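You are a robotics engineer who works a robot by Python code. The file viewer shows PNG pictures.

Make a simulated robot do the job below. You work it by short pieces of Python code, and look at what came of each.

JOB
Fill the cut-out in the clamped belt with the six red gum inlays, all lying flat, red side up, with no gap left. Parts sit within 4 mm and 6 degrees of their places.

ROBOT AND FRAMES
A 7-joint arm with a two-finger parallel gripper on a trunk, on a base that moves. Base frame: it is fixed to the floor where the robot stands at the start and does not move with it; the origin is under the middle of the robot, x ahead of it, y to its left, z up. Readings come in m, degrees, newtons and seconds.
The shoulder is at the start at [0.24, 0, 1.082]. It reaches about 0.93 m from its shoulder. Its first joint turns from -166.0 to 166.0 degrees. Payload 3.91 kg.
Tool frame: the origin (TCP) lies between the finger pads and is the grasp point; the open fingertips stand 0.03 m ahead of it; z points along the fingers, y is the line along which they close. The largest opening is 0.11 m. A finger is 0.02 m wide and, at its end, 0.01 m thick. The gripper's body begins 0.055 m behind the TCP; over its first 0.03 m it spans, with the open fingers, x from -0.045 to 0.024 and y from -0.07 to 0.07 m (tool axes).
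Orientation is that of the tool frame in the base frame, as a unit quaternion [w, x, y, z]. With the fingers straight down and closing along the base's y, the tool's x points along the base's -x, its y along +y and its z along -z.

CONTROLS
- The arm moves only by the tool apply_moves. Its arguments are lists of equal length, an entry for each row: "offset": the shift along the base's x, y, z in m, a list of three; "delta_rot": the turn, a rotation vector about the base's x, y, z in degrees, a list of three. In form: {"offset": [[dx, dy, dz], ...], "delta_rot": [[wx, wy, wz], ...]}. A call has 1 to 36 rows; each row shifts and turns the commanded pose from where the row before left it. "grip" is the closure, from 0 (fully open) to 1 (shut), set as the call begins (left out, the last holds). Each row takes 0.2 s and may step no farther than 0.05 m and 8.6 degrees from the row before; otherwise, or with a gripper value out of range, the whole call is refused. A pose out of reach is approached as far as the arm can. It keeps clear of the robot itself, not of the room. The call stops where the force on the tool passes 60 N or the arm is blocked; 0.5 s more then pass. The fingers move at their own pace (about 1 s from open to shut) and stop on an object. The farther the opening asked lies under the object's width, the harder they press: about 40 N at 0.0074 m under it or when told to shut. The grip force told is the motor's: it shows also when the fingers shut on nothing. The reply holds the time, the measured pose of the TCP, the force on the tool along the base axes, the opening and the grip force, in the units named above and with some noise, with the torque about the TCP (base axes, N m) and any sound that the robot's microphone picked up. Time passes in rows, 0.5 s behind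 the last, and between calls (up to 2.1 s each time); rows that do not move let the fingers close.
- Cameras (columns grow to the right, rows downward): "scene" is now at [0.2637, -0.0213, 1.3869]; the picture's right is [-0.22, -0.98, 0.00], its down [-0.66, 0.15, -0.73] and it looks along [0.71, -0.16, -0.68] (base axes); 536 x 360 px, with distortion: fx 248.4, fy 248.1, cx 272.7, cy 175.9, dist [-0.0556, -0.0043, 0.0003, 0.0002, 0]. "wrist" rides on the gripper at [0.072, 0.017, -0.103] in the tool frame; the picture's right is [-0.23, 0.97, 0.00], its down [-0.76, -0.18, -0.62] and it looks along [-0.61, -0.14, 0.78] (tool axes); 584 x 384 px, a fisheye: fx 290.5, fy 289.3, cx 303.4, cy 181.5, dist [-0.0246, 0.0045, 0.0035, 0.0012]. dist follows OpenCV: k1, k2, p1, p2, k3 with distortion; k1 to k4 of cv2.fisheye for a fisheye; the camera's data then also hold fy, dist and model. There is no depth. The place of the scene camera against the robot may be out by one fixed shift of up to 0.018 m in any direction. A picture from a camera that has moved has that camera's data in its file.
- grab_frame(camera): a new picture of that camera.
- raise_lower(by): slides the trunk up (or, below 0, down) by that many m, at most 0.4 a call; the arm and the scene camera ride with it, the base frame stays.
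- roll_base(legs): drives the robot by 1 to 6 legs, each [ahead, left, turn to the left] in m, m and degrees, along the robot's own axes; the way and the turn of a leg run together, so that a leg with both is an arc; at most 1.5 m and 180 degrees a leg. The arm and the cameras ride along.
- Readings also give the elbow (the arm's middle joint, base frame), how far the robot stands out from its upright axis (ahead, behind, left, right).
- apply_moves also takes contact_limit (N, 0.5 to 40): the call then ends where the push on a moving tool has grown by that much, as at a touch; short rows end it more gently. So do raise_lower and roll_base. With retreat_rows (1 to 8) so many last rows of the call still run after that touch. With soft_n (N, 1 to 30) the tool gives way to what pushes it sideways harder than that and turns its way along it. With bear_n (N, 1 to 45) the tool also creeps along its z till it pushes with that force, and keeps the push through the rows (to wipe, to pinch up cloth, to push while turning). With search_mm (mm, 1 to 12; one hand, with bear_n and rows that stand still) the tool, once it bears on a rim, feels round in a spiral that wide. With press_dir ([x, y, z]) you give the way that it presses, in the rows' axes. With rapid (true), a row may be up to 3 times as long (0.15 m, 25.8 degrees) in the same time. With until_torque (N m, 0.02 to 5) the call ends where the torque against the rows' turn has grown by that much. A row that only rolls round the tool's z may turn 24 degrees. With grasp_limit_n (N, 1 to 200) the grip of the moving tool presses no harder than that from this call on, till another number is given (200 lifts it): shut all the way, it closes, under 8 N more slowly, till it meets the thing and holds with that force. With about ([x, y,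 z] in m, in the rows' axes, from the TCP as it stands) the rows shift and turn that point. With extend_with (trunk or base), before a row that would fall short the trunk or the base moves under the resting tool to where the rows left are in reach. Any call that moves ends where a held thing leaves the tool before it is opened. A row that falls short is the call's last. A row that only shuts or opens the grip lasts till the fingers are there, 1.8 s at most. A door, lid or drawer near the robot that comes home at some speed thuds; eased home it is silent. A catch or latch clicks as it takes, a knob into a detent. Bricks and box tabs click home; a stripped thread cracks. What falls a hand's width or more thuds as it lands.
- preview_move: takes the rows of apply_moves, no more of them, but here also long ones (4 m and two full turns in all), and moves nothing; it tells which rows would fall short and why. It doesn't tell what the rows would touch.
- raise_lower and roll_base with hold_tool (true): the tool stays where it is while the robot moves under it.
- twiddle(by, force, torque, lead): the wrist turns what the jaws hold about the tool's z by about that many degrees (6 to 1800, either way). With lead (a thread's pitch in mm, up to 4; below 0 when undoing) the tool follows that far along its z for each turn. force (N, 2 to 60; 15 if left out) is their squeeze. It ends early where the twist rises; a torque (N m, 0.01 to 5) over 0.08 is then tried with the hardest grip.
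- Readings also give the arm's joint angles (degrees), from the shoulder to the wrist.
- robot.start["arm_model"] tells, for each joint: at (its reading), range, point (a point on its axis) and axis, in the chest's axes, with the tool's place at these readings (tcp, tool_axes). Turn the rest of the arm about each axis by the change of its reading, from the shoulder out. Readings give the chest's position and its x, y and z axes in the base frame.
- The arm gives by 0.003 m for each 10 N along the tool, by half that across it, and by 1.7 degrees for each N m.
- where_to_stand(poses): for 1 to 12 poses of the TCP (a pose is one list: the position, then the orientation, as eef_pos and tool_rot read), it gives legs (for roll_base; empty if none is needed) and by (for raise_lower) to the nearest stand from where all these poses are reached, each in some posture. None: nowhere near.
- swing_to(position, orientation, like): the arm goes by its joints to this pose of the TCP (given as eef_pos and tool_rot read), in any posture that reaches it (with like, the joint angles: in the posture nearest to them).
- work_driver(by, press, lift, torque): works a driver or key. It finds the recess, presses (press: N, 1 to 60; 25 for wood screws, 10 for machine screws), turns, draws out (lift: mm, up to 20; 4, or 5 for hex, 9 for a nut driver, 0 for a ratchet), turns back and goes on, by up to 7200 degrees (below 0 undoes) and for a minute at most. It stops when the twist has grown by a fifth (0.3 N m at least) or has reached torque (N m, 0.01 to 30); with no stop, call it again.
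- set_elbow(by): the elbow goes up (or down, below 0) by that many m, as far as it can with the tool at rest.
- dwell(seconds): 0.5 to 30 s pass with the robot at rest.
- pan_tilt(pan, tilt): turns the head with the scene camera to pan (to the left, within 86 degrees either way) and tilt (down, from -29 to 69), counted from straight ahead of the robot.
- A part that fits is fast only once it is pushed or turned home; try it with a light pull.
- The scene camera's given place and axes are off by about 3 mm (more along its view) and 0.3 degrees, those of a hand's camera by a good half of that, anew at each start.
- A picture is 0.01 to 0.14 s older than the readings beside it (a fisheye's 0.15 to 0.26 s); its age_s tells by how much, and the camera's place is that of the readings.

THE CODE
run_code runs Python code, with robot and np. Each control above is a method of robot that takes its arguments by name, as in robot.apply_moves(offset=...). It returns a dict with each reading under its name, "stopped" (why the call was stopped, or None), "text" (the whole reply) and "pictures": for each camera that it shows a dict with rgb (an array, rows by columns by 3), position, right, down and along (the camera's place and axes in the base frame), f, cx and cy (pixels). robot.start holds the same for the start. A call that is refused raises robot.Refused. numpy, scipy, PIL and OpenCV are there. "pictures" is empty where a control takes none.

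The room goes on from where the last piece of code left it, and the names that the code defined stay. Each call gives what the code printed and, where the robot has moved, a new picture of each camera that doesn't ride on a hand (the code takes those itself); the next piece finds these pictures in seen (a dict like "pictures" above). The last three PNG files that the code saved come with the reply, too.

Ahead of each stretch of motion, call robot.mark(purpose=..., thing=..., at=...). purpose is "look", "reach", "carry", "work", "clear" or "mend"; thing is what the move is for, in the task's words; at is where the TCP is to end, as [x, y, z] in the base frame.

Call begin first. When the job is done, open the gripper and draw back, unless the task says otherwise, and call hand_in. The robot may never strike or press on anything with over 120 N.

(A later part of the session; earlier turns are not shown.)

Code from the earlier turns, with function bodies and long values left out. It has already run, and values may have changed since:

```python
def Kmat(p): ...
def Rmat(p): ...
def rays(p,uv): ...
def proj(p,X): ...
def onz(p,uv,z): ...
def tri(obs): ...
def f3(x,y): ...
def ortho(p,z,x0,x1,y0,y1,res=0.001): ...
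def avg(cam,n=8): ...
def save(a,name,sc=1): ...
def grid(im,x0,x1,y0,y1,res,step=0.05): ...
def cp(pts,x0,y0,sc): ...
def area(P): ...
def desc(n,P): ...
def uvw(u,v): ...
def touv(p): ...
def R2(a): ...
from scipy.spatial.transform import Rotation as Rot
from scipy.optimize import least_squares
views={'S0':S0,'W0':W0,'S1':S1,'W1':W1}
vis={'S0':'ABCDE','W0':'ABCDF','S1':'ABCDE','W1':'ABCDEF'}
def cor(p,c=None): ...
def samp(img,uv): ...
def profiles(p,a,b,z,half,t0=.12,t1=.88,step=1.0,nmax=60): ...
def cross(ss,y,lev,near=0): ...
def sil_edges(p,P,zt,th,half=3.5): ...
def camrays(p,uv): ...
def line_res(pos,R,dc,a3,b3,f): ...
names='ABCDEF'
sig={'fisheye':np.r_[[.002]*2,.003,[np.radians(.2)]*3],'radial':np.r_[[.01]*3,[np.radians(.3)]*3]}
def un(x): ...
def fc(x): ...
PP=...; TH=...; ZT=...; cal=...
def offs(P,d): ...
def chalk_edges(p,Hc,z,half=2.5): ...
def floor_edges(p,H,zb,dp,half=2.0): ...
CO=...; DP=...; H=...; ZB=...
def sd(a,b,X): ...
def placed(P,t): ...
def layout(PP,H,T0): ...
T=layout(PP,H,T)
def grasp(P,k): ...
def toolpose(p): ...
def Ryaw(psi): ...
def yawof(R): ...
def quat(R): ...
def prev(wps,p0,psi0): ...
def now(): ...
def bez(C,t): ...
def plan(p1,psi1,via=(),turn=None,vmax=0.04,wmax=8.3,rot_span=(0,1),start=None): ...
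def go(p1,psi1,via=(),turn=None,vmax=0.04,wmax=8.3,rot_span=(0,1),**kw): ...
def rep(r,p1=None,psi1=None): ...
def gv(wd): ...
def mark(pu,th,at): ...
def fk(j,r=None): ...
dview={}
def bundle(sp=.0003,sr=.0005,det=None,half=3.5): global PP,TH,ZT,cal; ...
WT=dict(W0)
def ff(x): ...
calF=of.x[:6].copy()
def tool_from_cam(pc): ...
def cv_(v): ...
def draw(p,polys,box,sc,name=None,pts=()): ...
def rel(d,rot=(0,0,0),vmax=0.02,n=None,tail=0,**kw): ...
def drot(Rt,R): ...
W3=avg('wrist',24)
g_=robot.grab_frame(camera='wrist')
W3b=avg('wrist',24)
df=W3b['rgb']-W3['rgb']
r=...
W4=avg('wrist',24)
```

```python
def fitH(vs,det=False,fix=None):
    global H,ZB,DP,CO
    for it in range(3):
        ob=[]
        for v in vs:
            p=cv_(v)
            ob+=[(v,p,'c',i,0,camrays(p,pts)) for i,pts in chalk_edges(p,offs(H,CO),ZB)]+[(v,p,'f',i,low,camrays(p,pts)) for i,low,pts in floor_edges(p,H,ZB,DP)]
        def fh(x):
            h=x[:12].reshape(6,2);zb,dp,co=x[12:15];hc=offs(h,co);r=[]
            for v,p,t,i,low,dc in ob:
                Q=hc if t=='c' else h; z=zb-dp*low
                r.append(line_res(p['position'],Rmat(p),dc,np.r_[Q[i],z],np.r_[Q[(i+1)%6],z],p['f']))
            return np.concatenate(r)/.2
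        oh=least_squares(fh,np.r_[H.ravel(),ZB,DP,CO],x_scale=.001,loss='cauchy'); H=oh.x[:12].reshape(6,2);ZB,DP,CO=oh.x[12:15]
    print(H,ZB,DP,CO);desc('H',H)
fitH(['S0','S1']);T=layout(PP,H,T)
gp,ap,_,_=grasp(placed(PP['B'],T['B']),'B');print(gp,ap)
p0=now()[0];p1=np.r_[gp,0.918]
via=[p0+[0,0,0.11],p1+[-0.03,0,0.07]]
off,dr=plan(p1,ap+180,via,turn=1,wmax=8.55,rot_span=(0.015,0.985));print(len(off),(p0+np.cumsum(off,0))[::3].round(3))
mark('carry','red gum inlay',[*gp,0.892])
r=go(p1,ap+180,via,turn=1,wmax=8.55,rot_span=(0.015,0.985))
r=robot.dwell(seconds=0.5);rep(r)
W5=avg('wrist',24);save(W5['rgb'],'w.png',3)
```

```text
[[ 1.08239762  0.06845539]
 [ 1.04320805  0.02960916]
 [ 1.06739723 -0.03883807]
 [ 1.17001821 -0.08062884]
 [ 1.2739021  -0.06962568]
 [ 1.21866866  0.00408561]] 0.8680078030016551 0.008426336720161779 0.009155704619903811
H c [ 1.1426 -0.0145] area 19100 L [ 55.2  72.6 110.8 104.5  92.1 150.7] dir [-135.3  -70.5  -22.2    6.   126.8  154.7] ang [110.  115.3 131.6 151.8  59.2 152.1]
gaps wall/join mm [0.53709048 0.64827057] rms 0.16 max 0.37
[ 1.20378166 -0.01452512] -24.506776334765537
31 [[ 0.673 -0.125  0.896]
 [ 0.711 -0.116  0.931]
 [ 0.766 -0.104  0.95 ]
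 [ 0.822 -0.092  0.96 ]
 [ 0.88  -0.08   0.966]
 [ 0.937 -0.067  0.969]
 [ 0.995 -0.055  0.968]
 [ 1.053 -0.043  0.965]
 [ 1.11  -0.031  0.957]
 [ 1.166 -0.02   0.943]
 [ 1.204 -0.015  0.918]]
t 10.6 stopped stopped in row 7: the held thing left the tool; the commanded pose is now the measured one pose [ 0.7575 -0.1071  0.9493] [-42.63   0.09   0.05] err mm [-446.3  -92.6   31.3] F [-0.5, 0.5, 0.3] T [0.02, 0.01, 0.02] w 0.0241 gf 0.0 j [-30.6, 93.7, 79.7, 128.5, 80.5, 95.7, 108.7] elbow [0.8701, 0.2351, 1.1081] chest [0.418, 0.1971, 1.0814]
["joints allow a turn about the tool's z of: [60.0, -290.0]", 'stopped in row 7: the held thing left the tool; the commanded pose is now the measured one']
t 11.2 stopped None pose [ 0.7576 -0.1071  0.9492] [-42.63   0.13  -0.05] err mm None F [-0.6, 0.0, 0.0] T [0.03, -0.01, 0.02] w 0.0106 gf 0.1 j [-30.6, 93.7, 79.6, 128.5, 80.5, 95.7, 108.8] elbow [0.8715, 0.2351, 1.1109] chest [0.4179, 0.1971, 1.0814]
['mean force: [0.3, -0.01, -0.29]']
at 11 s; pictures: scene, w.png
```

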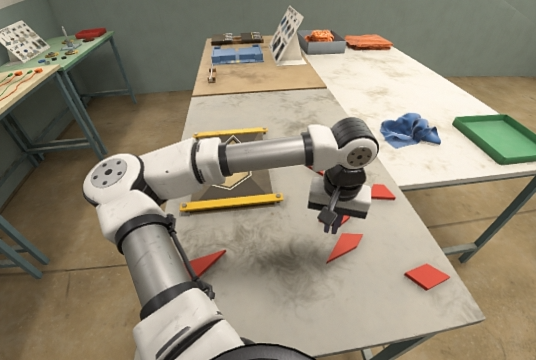

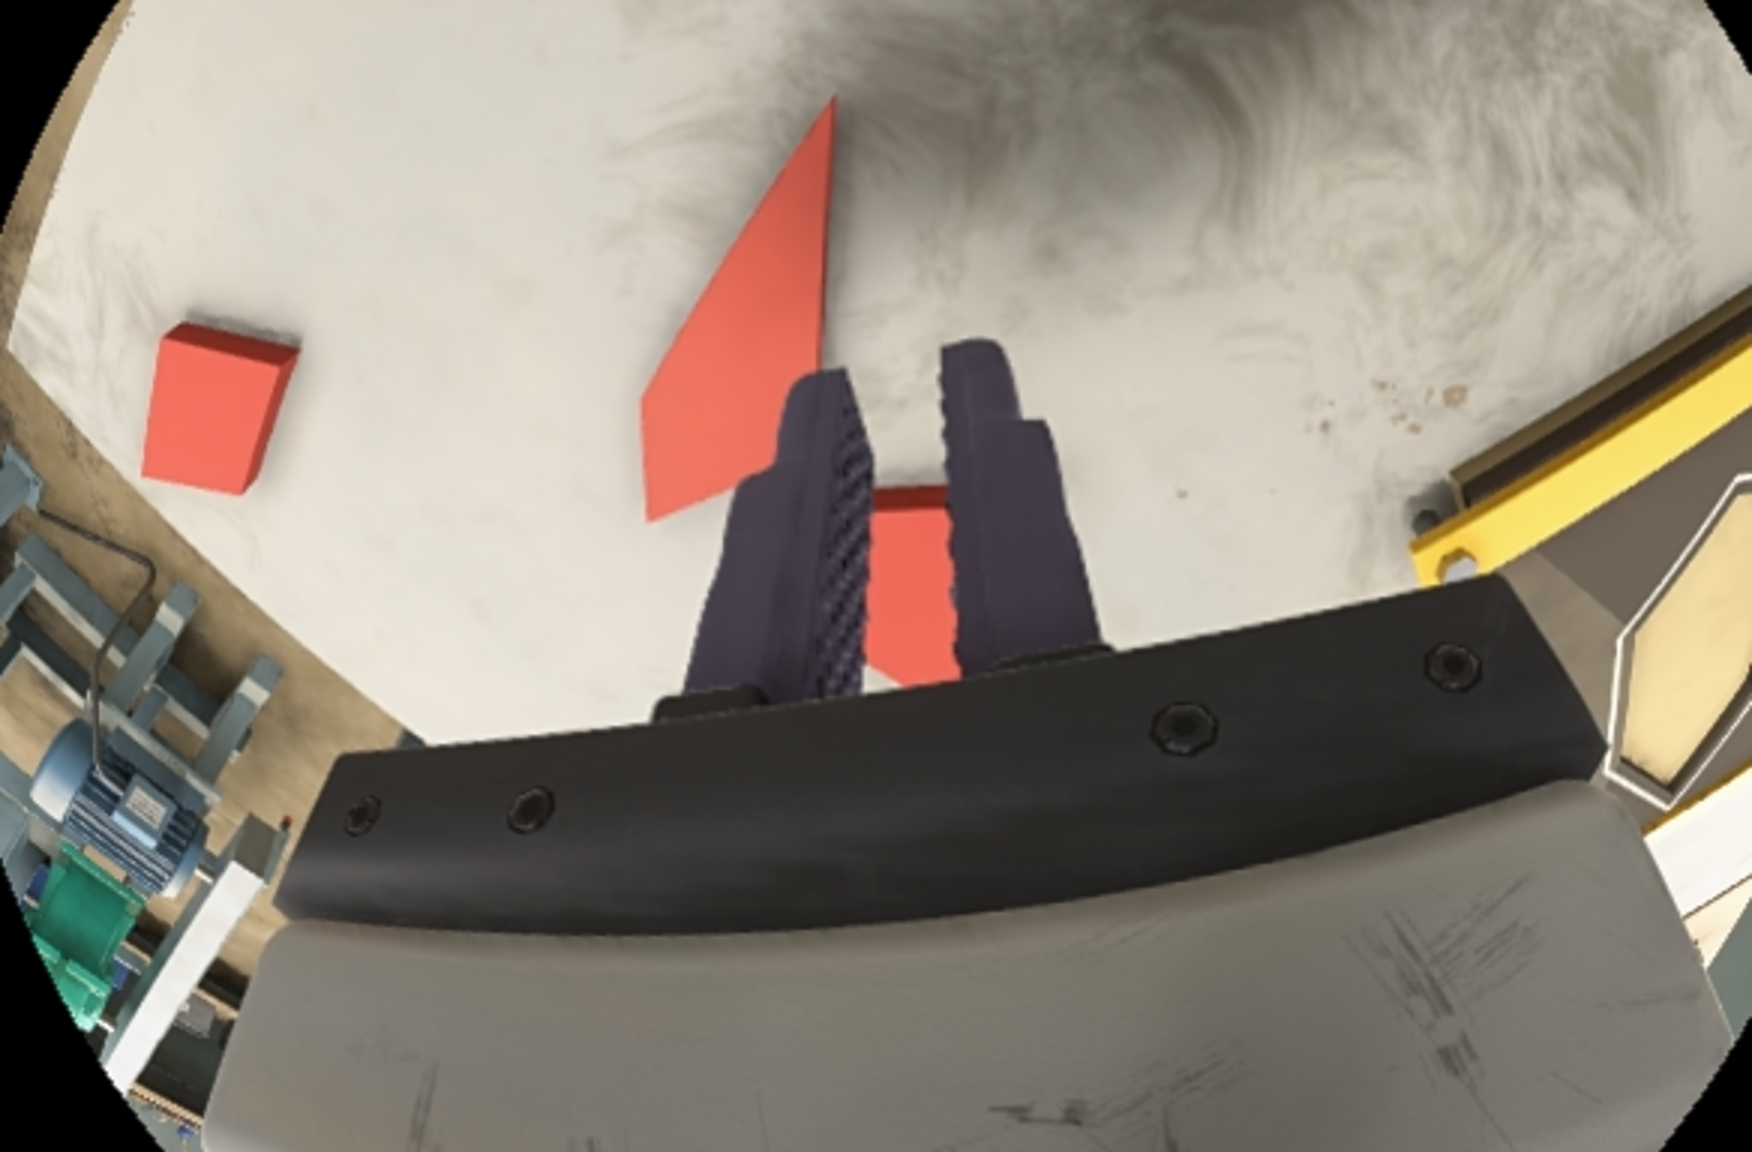

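```python
S5=avg('scene')
def sil_edges(p,P,zt,th,half=3.5,tops_only=False,t0=.1,t1=.9):
    out=[]
    for i in range(len(P)):
        a,b=P[i],P[(i+1)%len(P)]; n=np.array([b[1]-a[1],a[0]-b[0]])
        low=(p['position'][:2]-a)@n>0
        if not(low and tops_only):
            uv,nn,ss,pr,X=profiles(p,a,b,zt-th*low,half,t0,t1); pts=[]
            for j in range(len(uv)):
                ci=pr[j,:3].mean(0);co=pr[j,-3:].mean(0)
                if not(ci[0]>1.6*ci[1] and ci[0]>40 and co[1]>0.72*co[0] and co[1]>(70 if low else 35) and co[2]<co[1]+3): continue
                y=pr[j,:,1]-ci[1]/ci[0]*pr[j,:,0]; y=y/y[-3:].mean()
                if not low:
                    y2=pr[j,:,0]-co[0]/co[1]*pr[j,:,1]; y2=1-y2/y2[:3].mean(); wq=np.clip((co[1]-50)/200,0,.5); y=wq*y+(1-wq)*y2
                s_=cross(ss,y,.5)
                if s_ is not None: pts.append(uv[j]+s_*nn[j])
            if len(pts)>=4: out.append((i,int(low),np.array(pts)))
        if low:
            uv,nn,ss,pr,X=profiles(p,a,b,zt,half,t0,t1); pts=[]
            if len(uv)==0: continue
            wd=((proj(p,X-[0,0,th])-uv)*nn).sum(1)
            for j in range(len(uv)):
                if wd[j]<2.3: continue
                ci=pr[j,:3].mean(0); k=np.argmin(pr[j,:,0]); cm=pr[j,k]
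                if not(ci[0]>1.6*ci[1] and ci[0]>100 and cm[0]>1.4*cm[1] and cm[0]<ci[0]-35): continue
                s_=cross(ss,-pr[j,:,0],-(ci[0]+cm[0])/2)
                if s_ is not None: pts.append(uv[j]+s_*nn[j])
            if len(pts)>=4: out.append((i,0,np.array(pts)))
    return out
M_={'calW':cal['fisheye'].copy(),'calS':cal['radial'].copy(),'ZT':np.array([ZT]),'TH':np.array([TH]),'H':H.ravel().copy(),'ZB':np.array([ZB]),'DP':np.array([DP]),'CO':np.array([CO]),'bias':np.zeros(4)}
for k in names: M_['P'+k]=PP[k].ravel().copy()
for v in views: M_['v'+v]=dview[v].copy()
vis={v:list(s_) for v,s_ in vis.items()}; vis['S0'].append('H');vis['S1'].append('H')
def cam(v,M=None):
    M=M or M_; return cor(views[v],M['cal'+v[0]]+M['v'+v])
inpocket=set()
def poly(o,M=None):
    M=M or M_; P=M['P'+o[0]].reshape(4,2)
    if len(o)==1: return P,M['ZT'][0]
    t=M['T'+o]
    return placed(P,t),(t[3] if len(t)>3 else (M['ZB']-M['DP']+M['TH'])[0] if o in inpocket else M['ZT'][0])
OBS={}
def extract(v,half=3.5):
    p=cam(v);ob=[]
    for o in vis[v]:
        if o=='H':
            h=M_['H'].reshape(6,2); big=v[0]=='W'
            ob+=[('c',i,0,camrays(p,pts)) for i,pts in chalk_edges(p,offs(h,M_['CO'][0]),M_['ZB'][0],half+2.5 if big else 2.5)]
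            ob+=[('f',i,low,camrays(p,pts)) for i,low,pts in floor_edges(p,h,M_['ZB'][0],M_['DP'][0],half-.5 if big else 2.)]
        else:
            P,z=poly(o); ob+=[(o,i,low,camrays(p,pts)) for i,low,pts in sil_edges(p,P,z,M_['TH'][0],half,tops_only=o in inpocket)]
    OBS[v]=ob
def addview(v,p,objs): views[v]=p;vis[v]=list(objs);M_['v'+v]=np.zeros(6)
loose={'W2':3,'W3':2}
def solve(vs,free,det=(),pri={}):
    idx=np.cumsum([0]+[len(M_[k]) for k in free])
    def mk(x): M=dict(M_); M.update({k:x[idx[i]:idx[i+1]] for i,k in enumerate(free)}); return M
    def f(x,det=()):
        M=mk(x); r=[M['calW']/sig['fisheye'],M['calS']/sig['radial'],M['bias']/.1]+[(M[k]-m)/s_ for k,(m,s_) in pri.items()]
        h=M['H'].reshape(6,2); G={'c':(offs(h,M['CO'][0]),M['ZB'][0]+.0002,0),'f':(h,M['ZB'][0],M['DP'][0])}
        for v in vs:
            r.append(M['v'+v]/np.r_[[.0008]*3,[.002]*3]/loose.get(v,1)); p=cam(v,M); pos=p['position'];R=np.array([p['right'],p['down'],p['along']])
            for o,i,low,dc in OBS[v]:
                if o not in G: G[o]=(*poly(o,M),M['TH'][0])
                P,z,t=G[o]; z=z-t*low-pos[2]; a=P[i]-pos[:2];b=P[(i+1)%len(P)]-pos[:2]
                n=np.array([(a[1]-b[1])*z,(b[0]-a[0])*z,a[0]*b[1]-a[1]*b[0]]); e_=dc@(R@n)*(p['f']/np.sqrt(n@n))
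                if o!='c': e_=e_-M['bias'][(o=='f')+2*(v[0]=='S')]
                if v in det: print(v,o,i,low,len(dc),'%.2f %.2f'%(np.median(e_),e_.std()),end=' | ')
                e_=e_/(.3 if v[0]=='W' else .5); r.append(np.sign(e_)*np.sqrt(2*np.log1p(e_**2/2)))
        return np.concatenate(r)
    o=least_squares(f,np.concatenate([M_[k] for k in free]),x_scale='jac',max_nfev=30); M_.update({k:v.copy() for k,v in mk(o.x).items()})
    if det:
        f(o.x,det);print(); sdv=np.sqrt(np.diag(np.linalg.pinv(o.jac.T@o.jac)))
        for i,k in enumerate(free):
            if k[0]!='P' and (k[0]!='v' or k[1:] in det): print(k,(M_[k]*1000).round(2),'sd',(sdv[idx[i]:idx[i+1]]*1000).round(2))
def rigid(P,Q,m=None):
    m=np.arange(4) if m is None else m; a=P[m]-P[m].mean(0);b=Q-Q.mean(0); an=np.arctan2((a[:,0]*b[:,1]-a[:,1]*b[:,0]).sum(),(a*b).sum())
    return np.r_[Q.mean(0)+R2(an)@(P.mean(0)-P[m].mean(0)),an]
np.set_printoptions(suppress=True,linewidth=200)
addview('W5',W5,['B1','A','C','H']);addview('S5',S5,['B1','A','D','F'])
M_['TB1']=rigid(PP['B'],onz(cam('W5'),[f3(833,94),f3(641,400),f3(648,523)],ZT)[:,:2],[0,1,2])
for hf in (6,3.5):
    for v in ('W5','S5'): extract(v,hf)
    solve(['W5','S5'],['vW5','vS5','TB1'])
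for v in views: extract(v)
solve(list(views),list(M_),det=['W5'])
def show(v,name='w.png',box=(0,0,584,384),sc=3,extra=()):
    h=M_['H'].reshape(6,2)
    return draw(cam(v),[(*poly(o),(0,0,255)) for o in vis[v] if o!='H']+([(h,M_['ZB'][0],(0,200,0))] if 'H' in vis[v] else [])+list(extra),box,sc,name)
show('W5')
for v in ('W0','W1','W2','W3','W5'):
    p,R=tool_from_cam(cam(v));print(v,p.round(4),yawof(R).round(2),((p-toolpose(views[v])[0])*1000).round(1))
print(grasp(poly('B1')[0],'B'),poly('B1')[0],poly('C')[0])
```

```text
W5 B1 0 1 60 0.03 0.07 | W5 B1 1 0 33 0.08 0.07 | W5 B1 2 0 26 0.07 0.11 | W5 B1 3 1 52 0.07 0.13 | W5 A 0 1 32 -0.04 0.09 | W5 A 0 0 32 -0.01 0.03 | W5 A 1 0 37 0.05 0.11 | W5 A 2 0 26 -0.09 0.04 | W5 A 3 1 36 -0.11 0.09 | W5 A 3 0 36 0.21 0.12 | W5 C 0 1 19 -0.08 0.07 | W5 C 0 0 21 0.07 0.29 | W5 C 2 0 20 -0.05 0.78 | W5 C 3 0 8 -1.82 0.21 | W5 c 1 0 55 -0.03 0.04 | W5 c 2 0 37 0.02 0.20 | W5 c 3 0 20 0.09 0.04 | W5 c 4 0 30 -0.01 0.05 | W5 f 1 0 48 0.03 0.05 | W5 f 2 0 35 0.00 0.14 | W5 f 3 1 17 -0.13 0.14 | W5 f 4 1 37 0.02 0.05 | 
calW [ 1.29  0.83  1.   -1.92 -1.19  0.52] sd [1.04 1.61 2.13 1.26 1.73 1.94]
calS [-8.3   4.43 -0.26 -1.21  1.11  2.95] sd [1.67 2.01 2.45 1.45 2.19 1.91]
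ZT [865.78] sd [2.53]
TH [11.42] sd [0.05]
H [1080.29   67.18 1040.87   28.54 1065.1   -39.31 1167.23  -80.7  1271.06  -69.75 1215.49    4.08] sd [2.34 1.79 1.97 1.74 1.95 1.47 2.35 1.59 2.75 1.76 2.82 2.06]
ZB [870.] sd [2.66]
DP [8.35] sd [0.19]
CO [8.98] sd [0.19]
bias [ 77.73 116.64  64.41 -48.76] sd [26.56 80.29 18.79 57.03]
vW5 [ 0.28 -0.55  1.13 -0.7  -0.54 -0.09] sd [0.6  0.58 0.59 1.41 1.29 1.1 ]
TB1 [ 734.75 -152.16  468.55] sd [1.02 1.03 0.93]
W0 [ 0.478  -0.2751  1.1804] [-0.19 -0.2   0.07] [-0.2  0.1  5.2]
W1 [ 0.6747 -0.1554  1.1808] [-15.24  -0.12   0.  ] [-1.4  0.7  5.5]
W2 [ 0.6677 -0.1278  0.9594] [-88.56  -0.23  -0.11] [1.6 0.6 5.3]
W3 [ 0.6717 -0.1279  0.8926] [-89.58  -0.05   0.02] [-0.  -0.5  7.1]
W5 [ 0.7576 -0.1065  0.953 ] [-42.76  -0.04  -0.14] [0.  0.5 3.9]
(array([ 0.74113271, -0.16325448]), np.float64(117.79307924931426), np.float64(0.04484207778808296), np.float64(0.01216847150427186)) [[ 0.720298   -0.07891624]
 [ 0.71855873 -0.16827524]
 [ 0.73622165 -0.20330925]
 [ 0.76390162 -0.15813097]] [[ 0.82693388 -0.13390297]
 [ 0.7850419  -0.16562839]
 [ 0.79519149 -0.2119054 ]
 [ 0.84874087 -0.21977496]]
at 11 s; pictures: w.png
```

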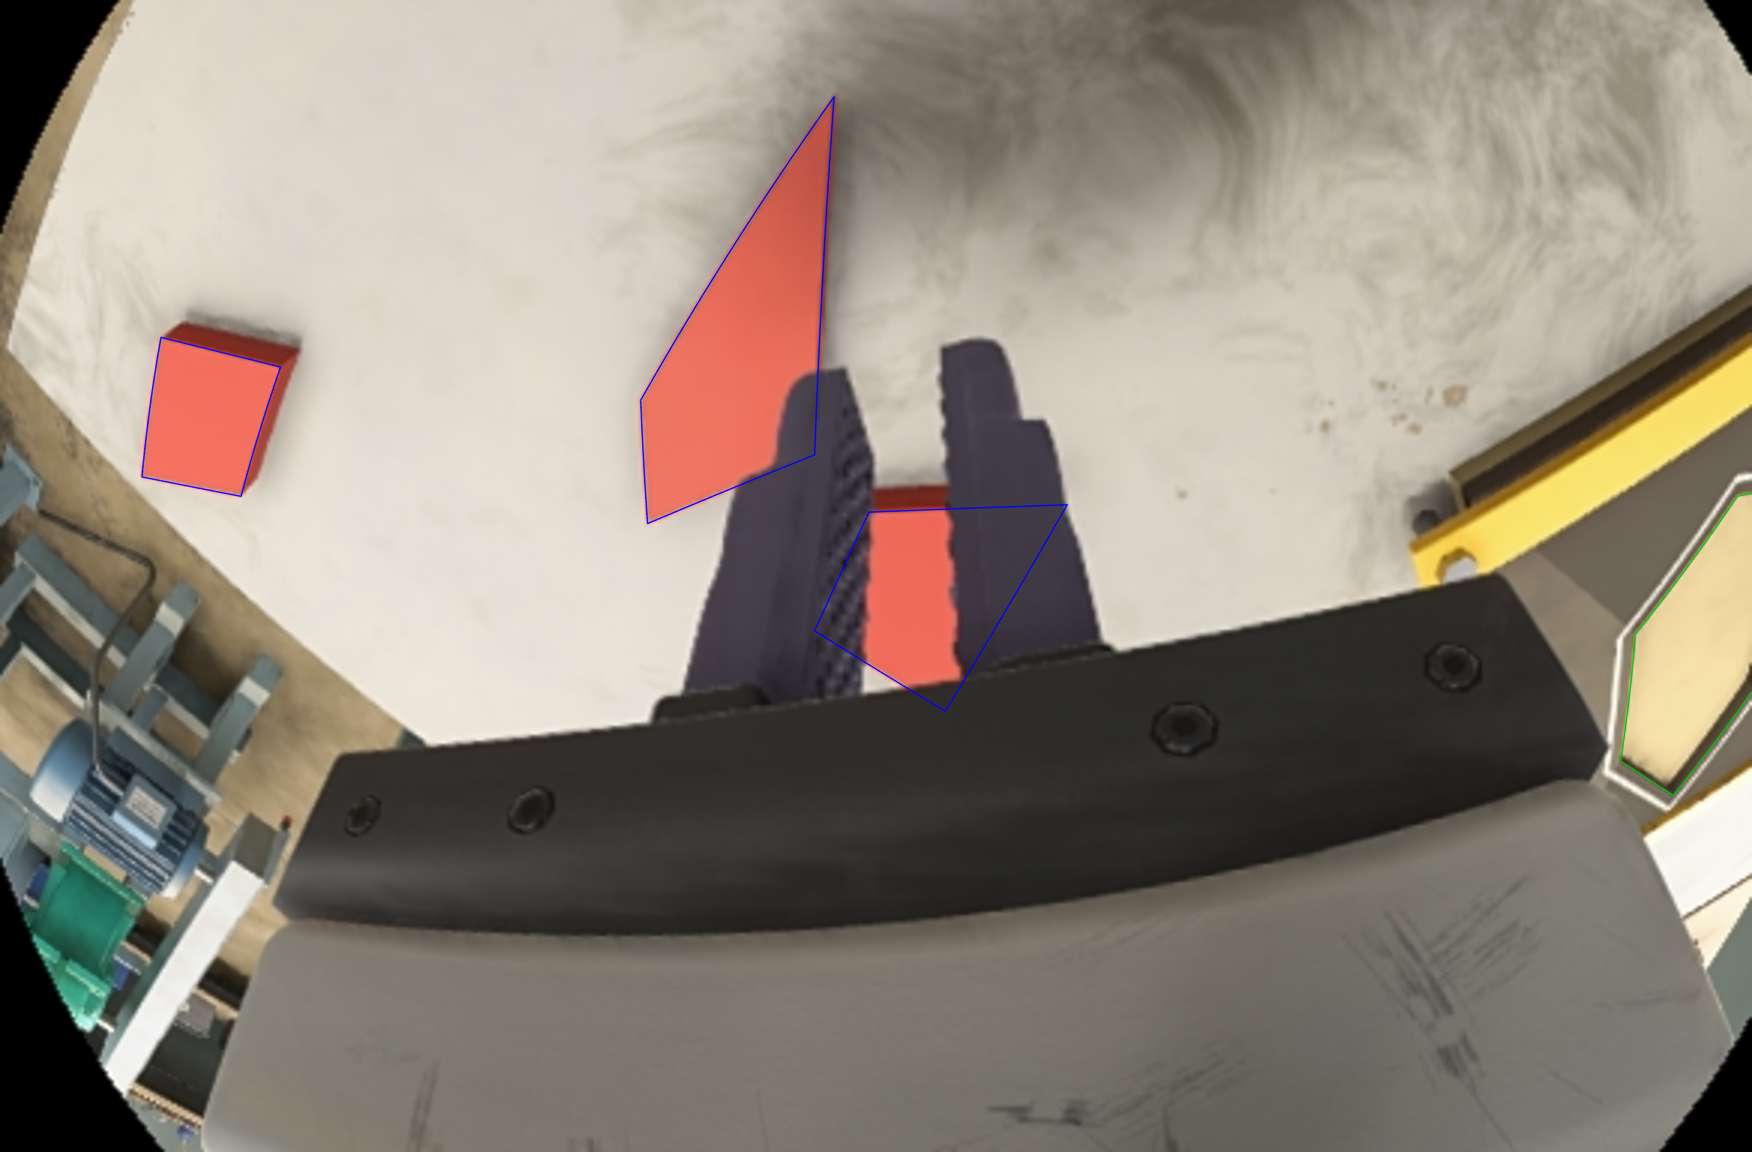

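```python
def path(d,dpsi,via=(),tail=2,lead=0,tilt=(0,0),vmax=0.04,wmax=8.3,rot_span=(0,1),**kw):
    off,dr=plan(np.array(d,float),(dpsi+180)%360-180,via,np.sign(dpsi) if abs(dpsi)>170 else None,vmax,wmax,rot_span,start=(np.zeros(3),Ryaw(0)))
    dr=(np.array(dr)+np.r_[tilt,0]/len(dr)).tolist()
    off=[[0,0,0]]*lead+off+[[0,0,0]]*tail;dr=[[0,0,0]]*lead+dr+[[0,0,0]]*tail
    pv=robot.preview_move(offset=off,delta_rot=dr)['text']
    if 'every row' not in pv: raise RuntimeError(pv)
    p0=now()[0];r=robot.apply_moves(offset=off,delta_rot=dr,**kw); rep(r,p0+d); return r
def wrap(a): return (a+180)%360-180
def look(v,objs,free=(),halves=(7,3.5),det=True,n=24):
    addview(v,avg('wrist',n),objs)
    for i,hf in enumerate(halves):
        extract(v,hf); solve([v],['v'+v]+list(free),det=[v] if det and i==len(halves)-1 else ())
    p,R=tool_from_cam(cam(v));print(v,'tool',p.round(4),yawof(R).round(2),'vs reading',((p-toolpose(views[v])[0])*1000).round(1)); return p,R
p,R=tool_from_cam(cam('W5'));g,a,wd,_=grasp(poly('B1')[0],'B');ZT=M_['ZT'][0]
g=g+0.002*np.array([np.cos(np.radians(a)),np.sin(np.radians(a))])
d=np.r_[g,ZT-0.004+0.03]-p;print(d)
mark('mend','red gum inlay',[*g,0.882])
r=path(d,wrap(a-180-yawof(R)[0]),via=[np.r_[d[:2],0],np.r_[d[:2],-0.01]],vmax=.022,rot_span=(0,.7),grip=gv(0.062))
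p,R=look('W6',['B1','C','A']);show('W6');print(g,a)
```

```text
[-0.01744928 -0.05494262 -0.06124498]
t 13.3 stopped None pose [ 0.7395 -0.1616  0.8855] [-61.93   0.13   0.11] err mm [-0.6  0.4 -2.4] F [-0.3, -0.6, 0.5] T [0.01, 0.0, 0.02] w 0.0627 gf 0.1 j [-20.8, 89.7, 88.5, 123.5, 89.1, 91.5, 124.2] elbow [0.8779, 0.1741, 1.0812] chest [0.418, 0.1972, 1.0814]
['mean force: [-0.05, -0.14, -0.37]', "joints allow a turn about the tool's z of: [40.0, -300.0]"]
W6 B1 0 0 51 0.01 0.08 | W6 B1 1 0 48 -0.09 0.06 | W6 B1 2 0 60 0.02 0.07 | W6 B1 3 0 52 -0.05 0.17 | W6 C 0 1 35 0.03 0.06 | W6 C 0 0 36 -0.03 0.06 | W6 C 1 1 38 -0.12 0.10 | W6 C 1 0 32 0.15 0.15 | W6 C 3 0 30 0.02 0.09 | W6 A 0 1 36 -0.01 0.07 | W6 A 0 0 35 -0.02 0.06 | W6 A 1 0 45 0.07 0.07 | W6 A 2 0 28 -0.13 0.04 | W6 A 3 1 44 0.05 0.08 | W6 A 3 0 44 -0.05 0.08 | 
vW6 [ 0.31  0.71  0.23 -0.33 -1.08  2.17] sd [0.04 0.16 0.03 1.02 0.21 0.16]
W6 tool [ 0.7398 -0.1615  0.8908] [-62.18  -0.05   0.01] vs reading [0.3 0.  5.3]
[ 0.74020015 -0.16148521] 117.79307924931426
at 13 s; pictures: scene, w.png
```

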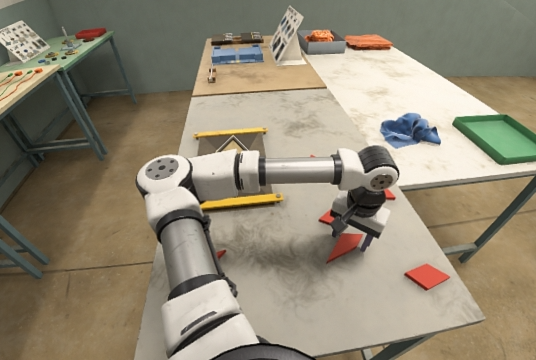

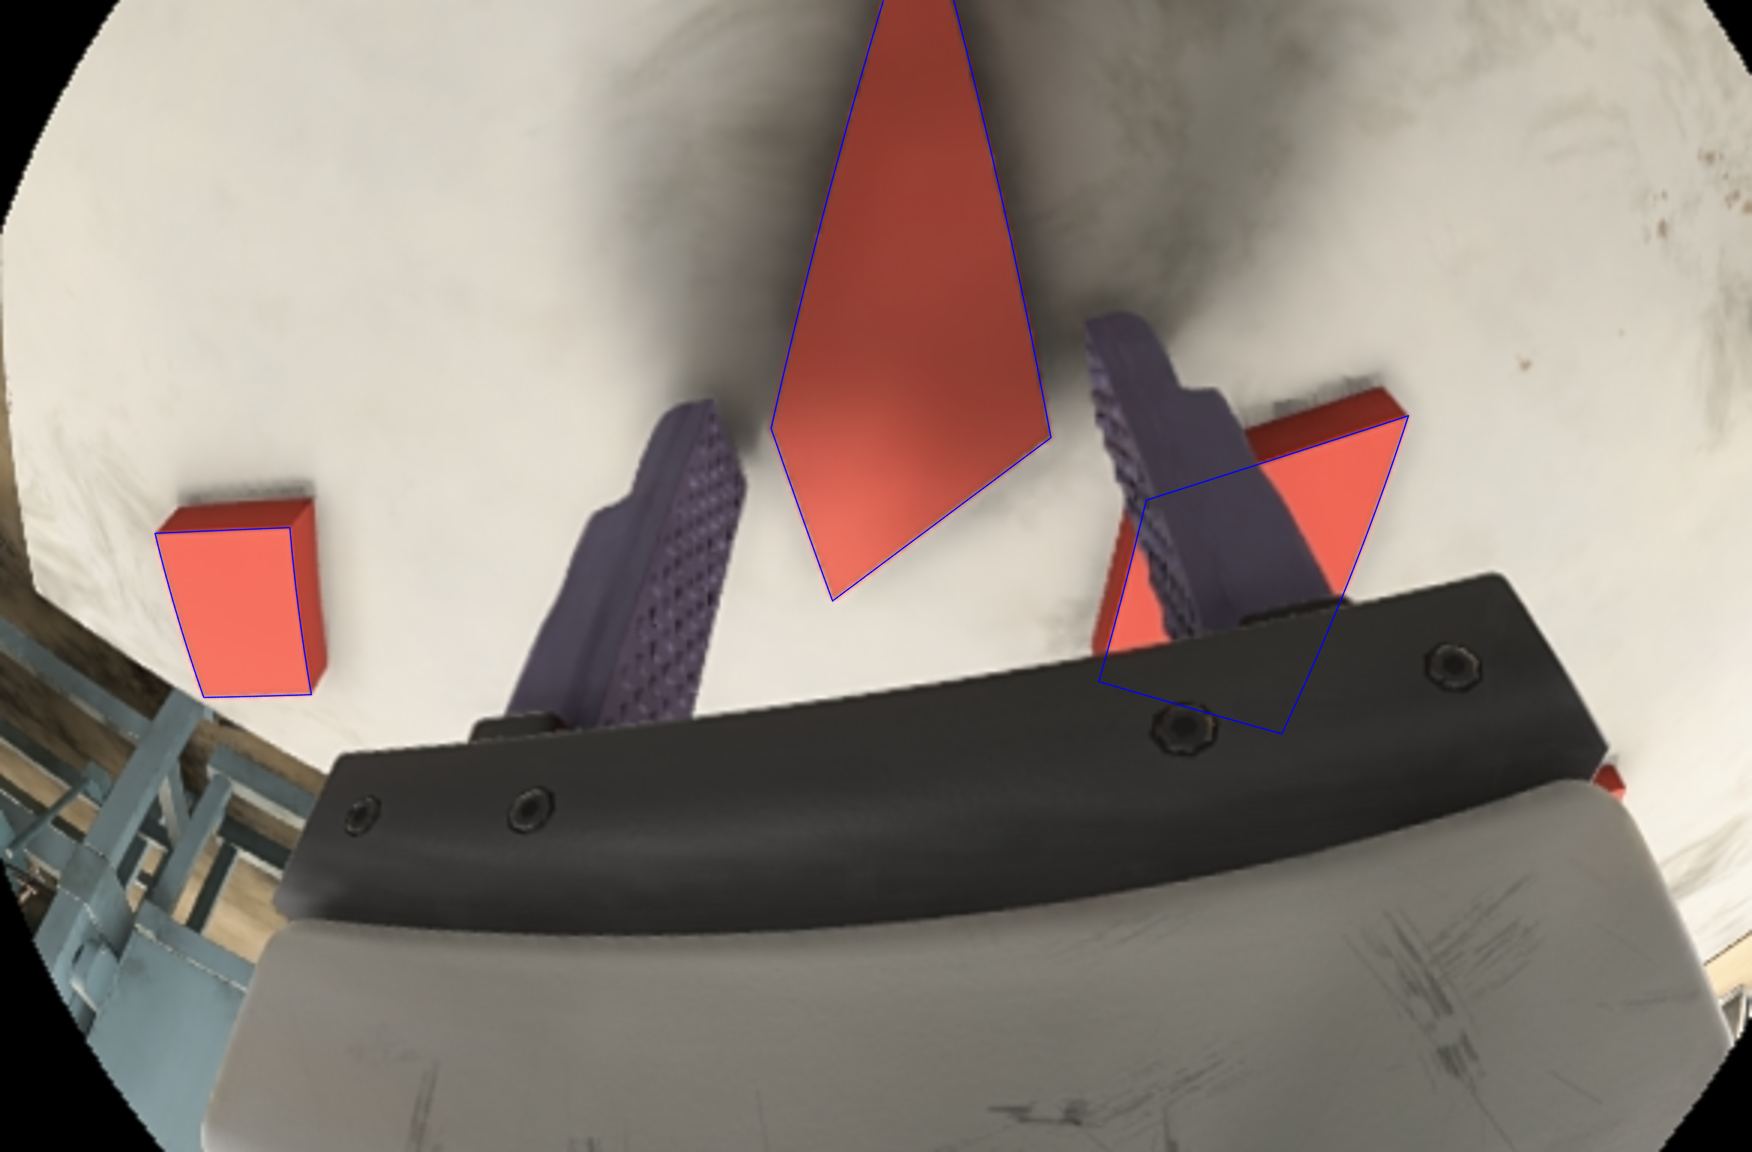

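```python
r=rel([0,0,-0.014],n=14,contact_limit=2.5)
p,R=look('W7',['B1','C','A']);print('tips above table by model',p[2]-0.03-(M_['ZT']-M_['TH']))
```

```text
t 15.7 stopped stopped in row 9: the force on the tool changed by as much as was asked; the commanded pose now lies on the row's line, as far along as the tool got pose [ 0.7395 -0.1613  0.8805] [-62.     0.1    0.08] err mm [-0.   0.3  9. ] F [0.1, 0.7, 1.2] T [0.02, 0.0, -0.05] w 0.0627 gf 0.1 j [-20.8, 89.4, 89.2, 123.6, 89.8, 91.1, 124.1] elbow [0.8789, 0.174, 1.0796] chest [0.418, 0.1971, 1.0814]
["joints allow a turn about the tool's z of: [40.0, -290.0]", "stopped in row 9: the force on the tool changed by as much as was asked; the commanded pose now lies on the row's line, as far along as the tool got"]
W7 B1 0 0 52 -0.01 0.06 | W7 B1 1 0 49 -0.07 0.07 | W7 B1 2 0 60 0.03 0.08 | W7 B1 3 0 52 -0.08 0.13 | W7 C 0 1 35 0.08 0.11 | W7 C 0 0 34 -0.07 0.08 | W7 C 1 1 41 -0.13 0.11 | W7 C 1 0 26 0.15 0.15 | W7 C 3 0 27 0.02 0.10 | W7 A 0 1 36 -0.06 0.09 | W7 A 0 0 35 0.02 0.03 | W7 A 1 0 45 0.08 0.07 | W7 A 2 0 28 -0.17 0.06 | W7 A 3 1 44 -0.02 0.17 | W7 A 3 0 44 0.01 0.10 | 
vW7 [ 0.43  0.28  0.37  1.   -0.09  0.71] sd [0.03 0.15 0.03 1.02 0.21 0.16]
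W7 tool [ 0.7399 -0.1608  0.8853] [-62.14  -0.06   0.05] vs reading [0.4 0.5 4.8]
tips above table by model [0.00095812]
at 16 s; pictures: scene
```

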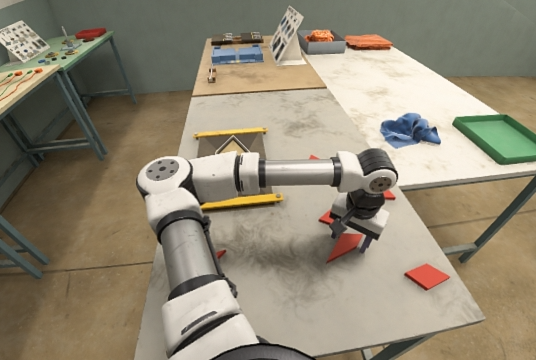

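```python
TIP=0.031
wt=cor(WT,calF)
print(onz(wt,[[252.2,129.5],[345.5,108.7]],0.03))
tdir=np.array([np.cos(np.radians(a)),np.sin(np.radians(a))]);g=grasp(poly('B1')[0],'B')[0]+0.005*tdir
d=np.r_[g-p[:2],0.002];print(d)
r=rel(d,n=1,tail=6,grip=1.0,grasp_limit_n=20)
M_['TB2']=M_['TB1'].copy()
p,R=look('W8',['B2','C','A'],['TB2']);print(M_['TB1'],'tips above table',p[2]-TIP-(M_['ZT']-M_['TH']))
save(views['W8']['rgb'][60:230,200:420],'w.png',7)
```

```text
[[ 0.0090822  -0.02338293  0.03      ]
 [ 0.0098906   0.02405514  0.03      ]]
[-0.00113401  0.00194876  0.002     ]
t 17.1 stopped None pose [ 0.7396 -0.1589  0.8829] [-61.97   0.03   0.13] err mm [1.2 0.5 0.5] F [1.1, -0.4, -0.6] T [0.03, -0.02, 0.03] w 0.0441 gf 18.4 j [-21.2, 89.6, 88.9, 124.0, 89.5, 91.2, 124.1] elbow [0.8787, 0.1747, 1.0807] chest [0.418, 0.1971, 1.0814]
['mean force: [-0.23, 0.16, 0.28]', "joints allow a turn about the tool's z of: [40.0, -290.0]"]
W8 B2 0 0 51 -0.02 0.09 | W8 B2 1 0 32 -0.01 0.09 | W8 B2 2 0 60 -0.01 0.08 | W8 B2 3 0 42 -0.04 0.13 | W8 C 0 1 53 0.07 0.09 | W8 C 0 0 52 -0.06 0.06 | W8 C 3 0 31 0.08 0.57 | W8 A 0 1 36 -0.10 0.07 | W8 A 0 0 36 0.03 0.03 | W8 A 1 0 45 -0.01 0.09 | W8 A 2 0 28 -0.09 0.05 | W8 A 3 1 44 -0.11 0.06 | W8 A 3 0 44 0.07 0.11 | 
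vW8 [-0.33  0.41  1.1  -2.76 -0.06  0.61] sd [0.16 0.17 0.05 1.12 0.63 0.19]
TB2 [ 734.91 -152.09  472.76] sd [0.07 0.05 0.54]
W8 tool [ 0.7395 -0.1595  0.8876] [-62.11  -0.18  -0.1 ] vs reading [-0.1 -0.6  4.6]
[ 0.734745   -0.15215793  0.4685536 ] tips above table [0.00219157]
at 17 s; pictures: scene, w.png
```

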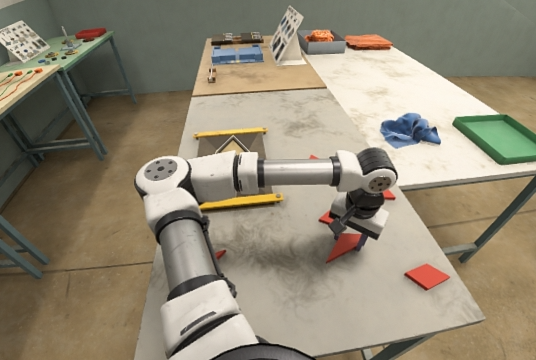

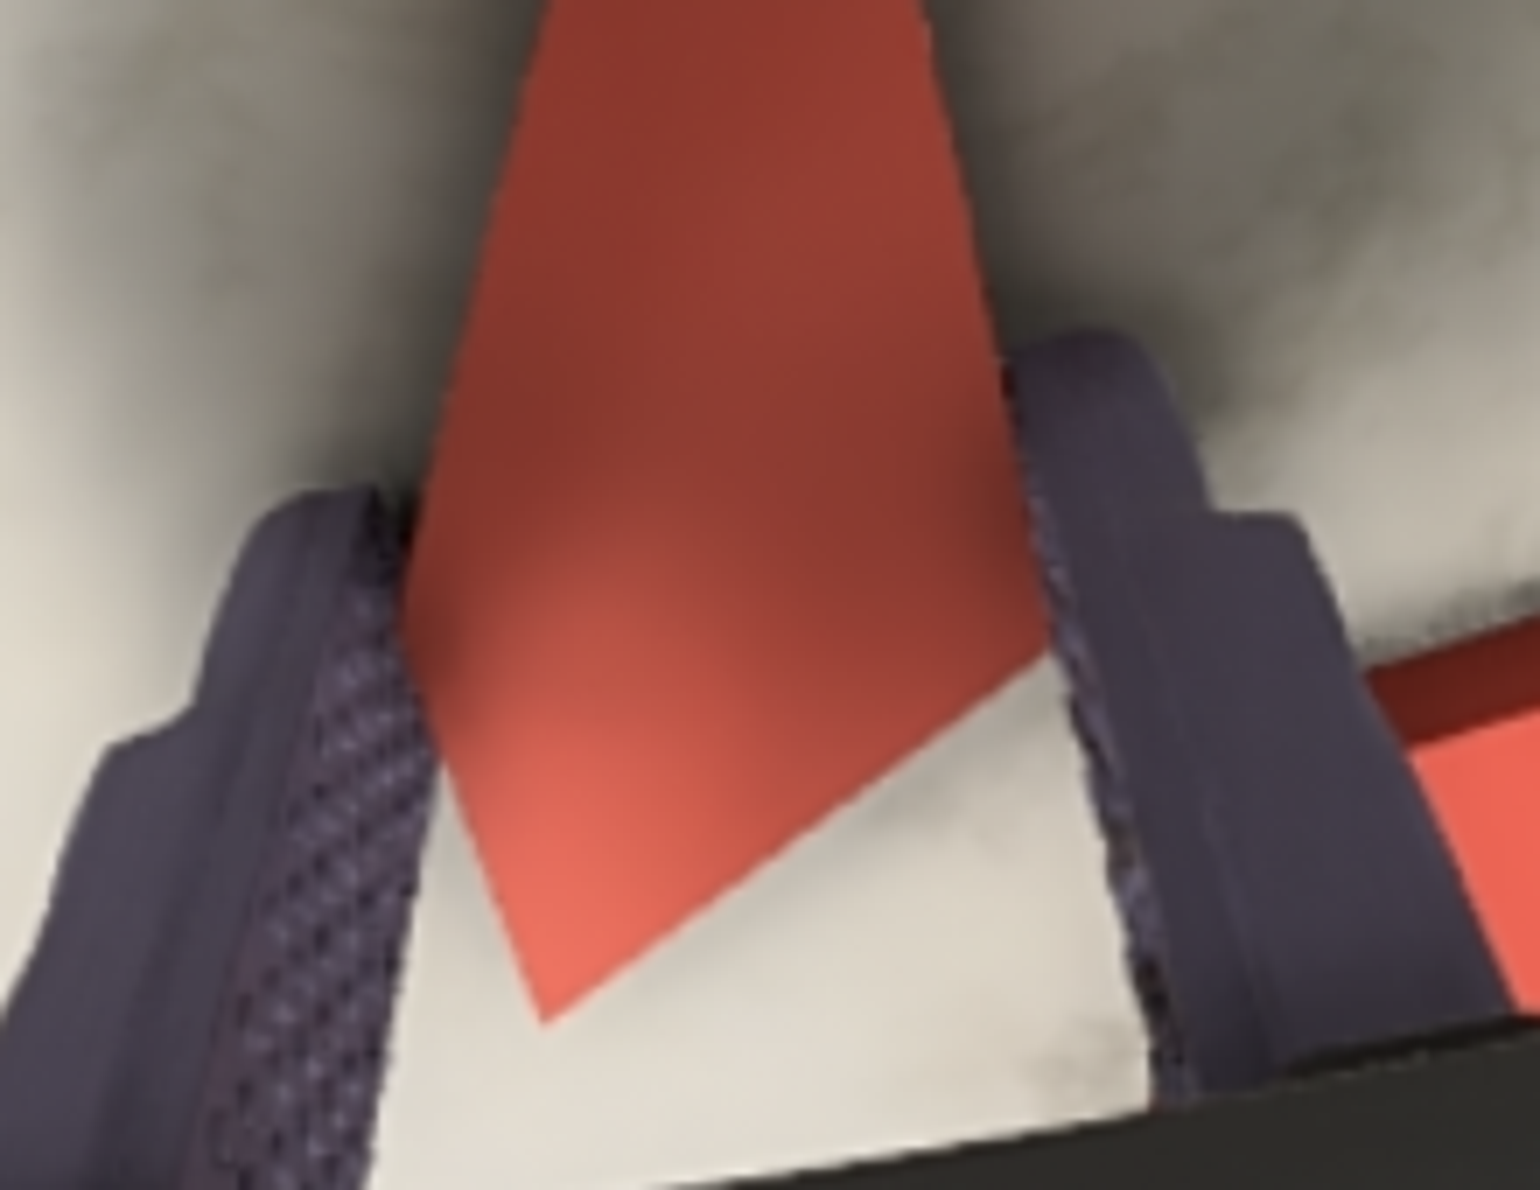

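```python
def fit_rel(img,c0,o,halves=(8,3.5,3.5),sp=.01,sr=.1):
    c=dict(c0);c['rgb']=img['rgb'];P,z=poly(o);th=M_['TH'][0];x=np.zeros(6);g=np.r_[grasp(P,o[0])[0],z]
    def mv(x):
        Q=Rot.from_rotvec(x[3:]).as_matrix().T; q_=dict(c); q_['position']=g+Q@(c['position']-g-x[:3]); q_['right'],q_['down'],q_['along']=(Q@Rmat(c)).T; return q_
    for hf in halves:
        q_=mv(x); E=[(i,low,camrays(q_,pts)) for i,low,pts in sil_edges(q_,P,z,th,hf)]
        def f(x):
            q_=mv(x);R=Rmat(q_)
            return np.concatenate([x[:3]/sp,x[3:]/sr]+[(line_res(q_['position'],R,dc,np.r_[P[i],z-th*low],np.r_[P[(i+1)%4],z-th*low],290.5)-M_['bias'][0])/.3 for i,low,dc in E])
        oo=least_squares(f,x,x_scale=.001,loss='cauchy');x=oo.x
    print('in-hand shift mm',(x[:3]*1000).round(2),'rot deg',np.degrees(x[3:]).round(2),'rms',(oo.fun.std()*.3).round(2),[(i,len(dc)) for i,l,dc in E]); return mv(x)
mark('carry','red gum inlay',[*gp,0.895])
r=rel([0,0,0.02],vmax=.012,tail=2)
W9=avg('wrist',24);c=fit_rel(W9,cam('W8'),'B2');draw(c,[(*poly('B2'),(0,0,255))],(0,0,584,384),3,'w.png');
```

```text
t 18.4 stopped None pose [ 0.7372 -0.1598  0.9025] [-61.89   0.1    0.12] err mm [-2.4 -0.9 -0.4] F [0.0, -0.2, 0.1] T [-0.02, -0.01, -0.02] w 0.0441 gf 18.7 j [-20.9, 91.0, 86.4, 124.0, 86.9, 92.5, 123.7] elbow [0.8774, 0.1753, 1.0918] chest [0.418, 0.1971, 1.0814]
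['mean force: [0.21, 0.32, -0.21]', "joints allow a turn about the tool's z of: [40.0, -300.0]"]
in-hand shift mm [ 0.02 -0.08 -0.4 ] rot deg [-0.62 -0.27 -0.01] rms 0.1 [(0, 53), (1, 32), (2, 60), (3, 41)]
at 18 s; pictures: scene, w.png
```

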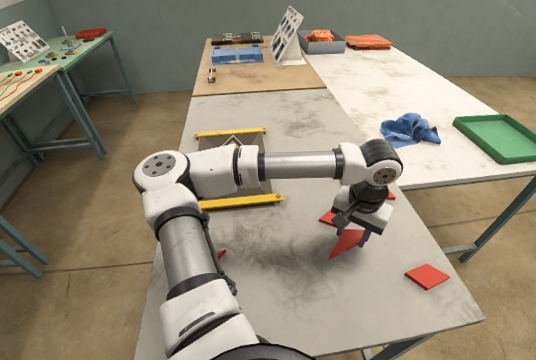

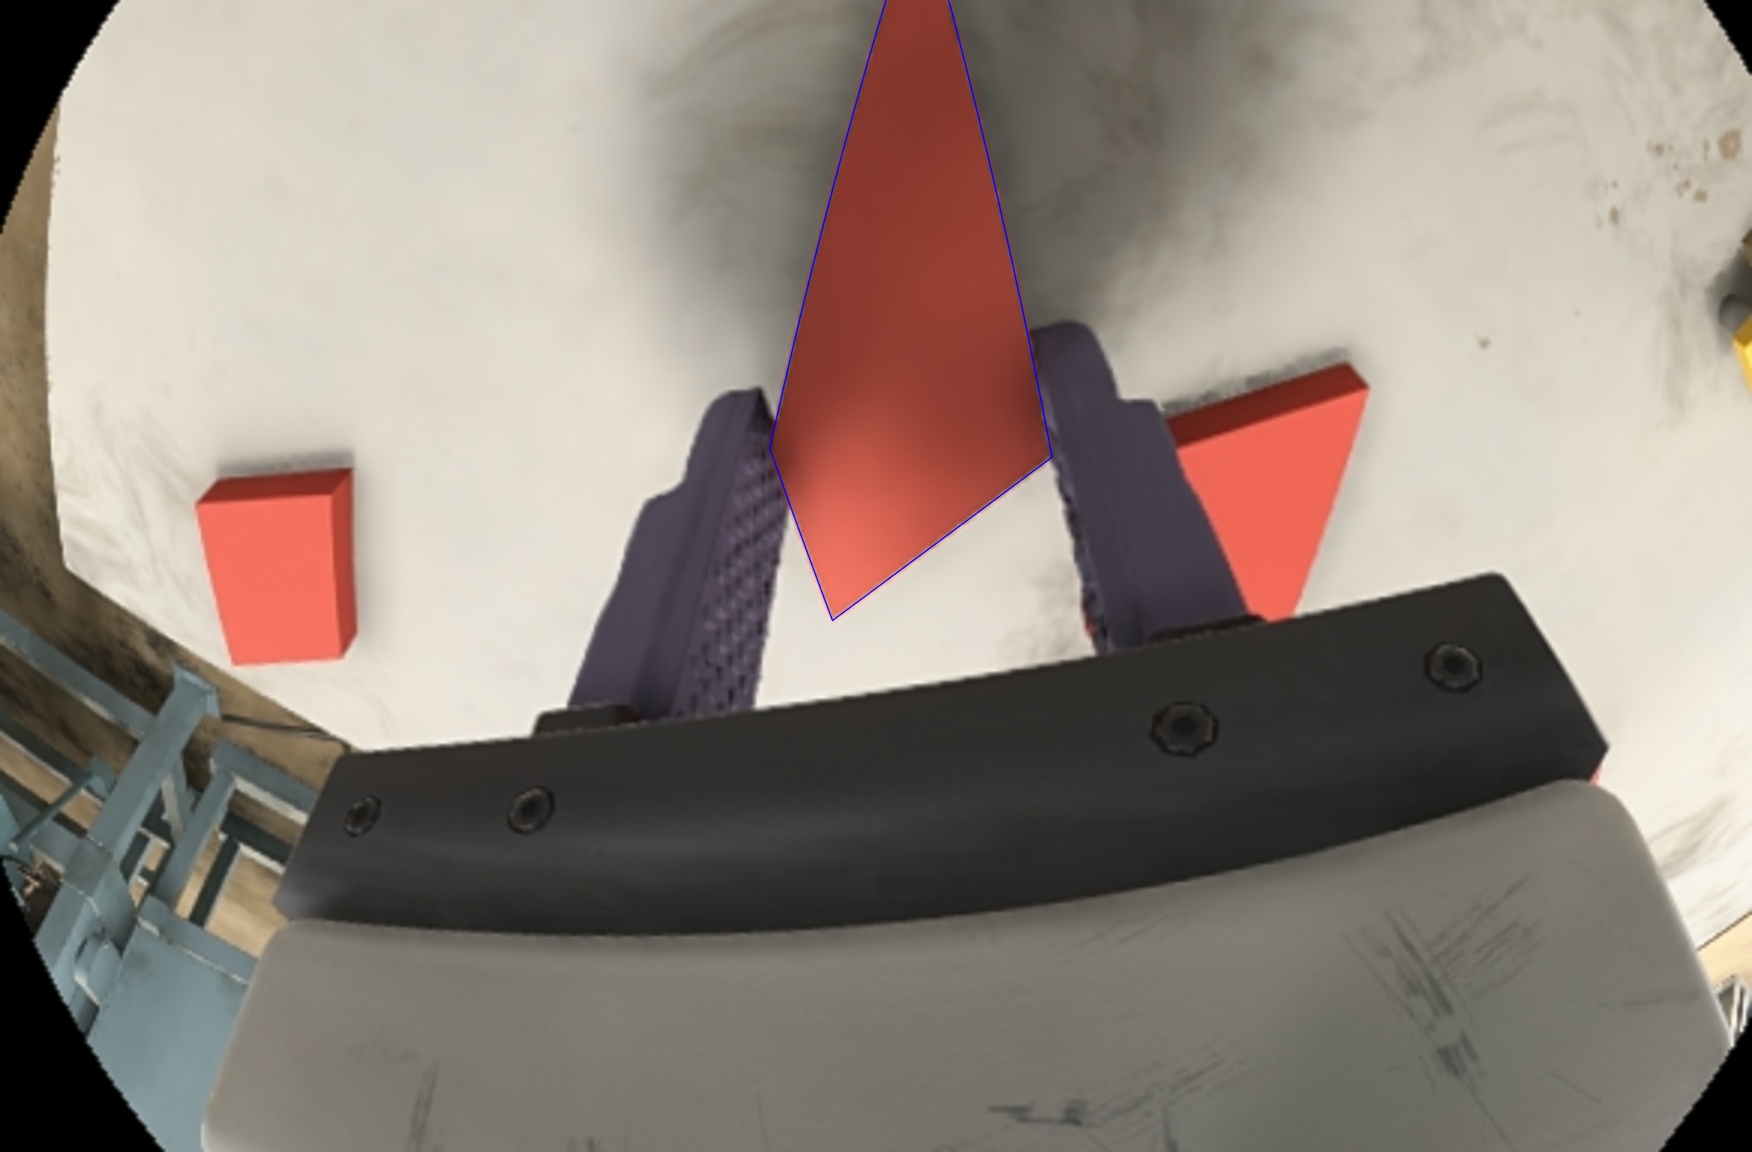

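```python
fit_rel(views['W8'],cam('W8'),'B2')
def shapes(): return {k:M_['P'+k].reshape(4,2) for k in names}
T=layout(shapes(),M_['H'].reshape(6,2),T)
gp,ap,_,_=grasp(placed(shapes()['B'],T['B']),'B');print(gp,ap)
p0=now()[0]
d=np.r_[(gp-p0[:2])*0.38,0.030]
r=path(d,82,via=[[0.03,0.01,0.026]],wmax=8)
W10=avg('wrist',24);c=fit_rel(W10,cam('W8'),'B2');draw(c,[(*poly('B2'),(0,0,255))],(0,0,584,384),3,'w.png');
```

```text
in-hand shift mm [-0.02  0.03 -0.25] rot deg [-0.68 -0.6  -0.02] rms 0.08 [(0, 51), (1, 32), (2, 60), (3, 41)]
gaps wall/join mm [1.06632883 0.66229271] rms 0.27 max 0.98
[ 1.20070623 -0.01502764] -24.20771021421649
t 21.4 stopped None pose [ 0.9137 -0.1032  0.9324] [19.95  0.14 -0.24] err mm [ 0.4  1.5 -0.1] F [-0.2, 0.5, -0.7] T [0.0, -0.01, -0.01] w 0.0441 gf 17.8 j [-34.0, 94.3, 85.2, 106.3, 84.2, 93.2, 72.4] elbow [0.8648, 0.2544, 1.1126] chest [0.418, 0.1971, 1.0812]
['mean force: [0.21, 0.41, -0.73]', "joints allow a turn about the tool's z of: [100.0, -250.0]"]
in-hand shift mm [-0.   -0.07 -0.6 ] rot deg [-0.82 -1.09 -0.01] rms 0.09 [(0, 53), (1, 33), (2, 60), (3, 41)]
at 21 s; pictures: scene, w.png
```

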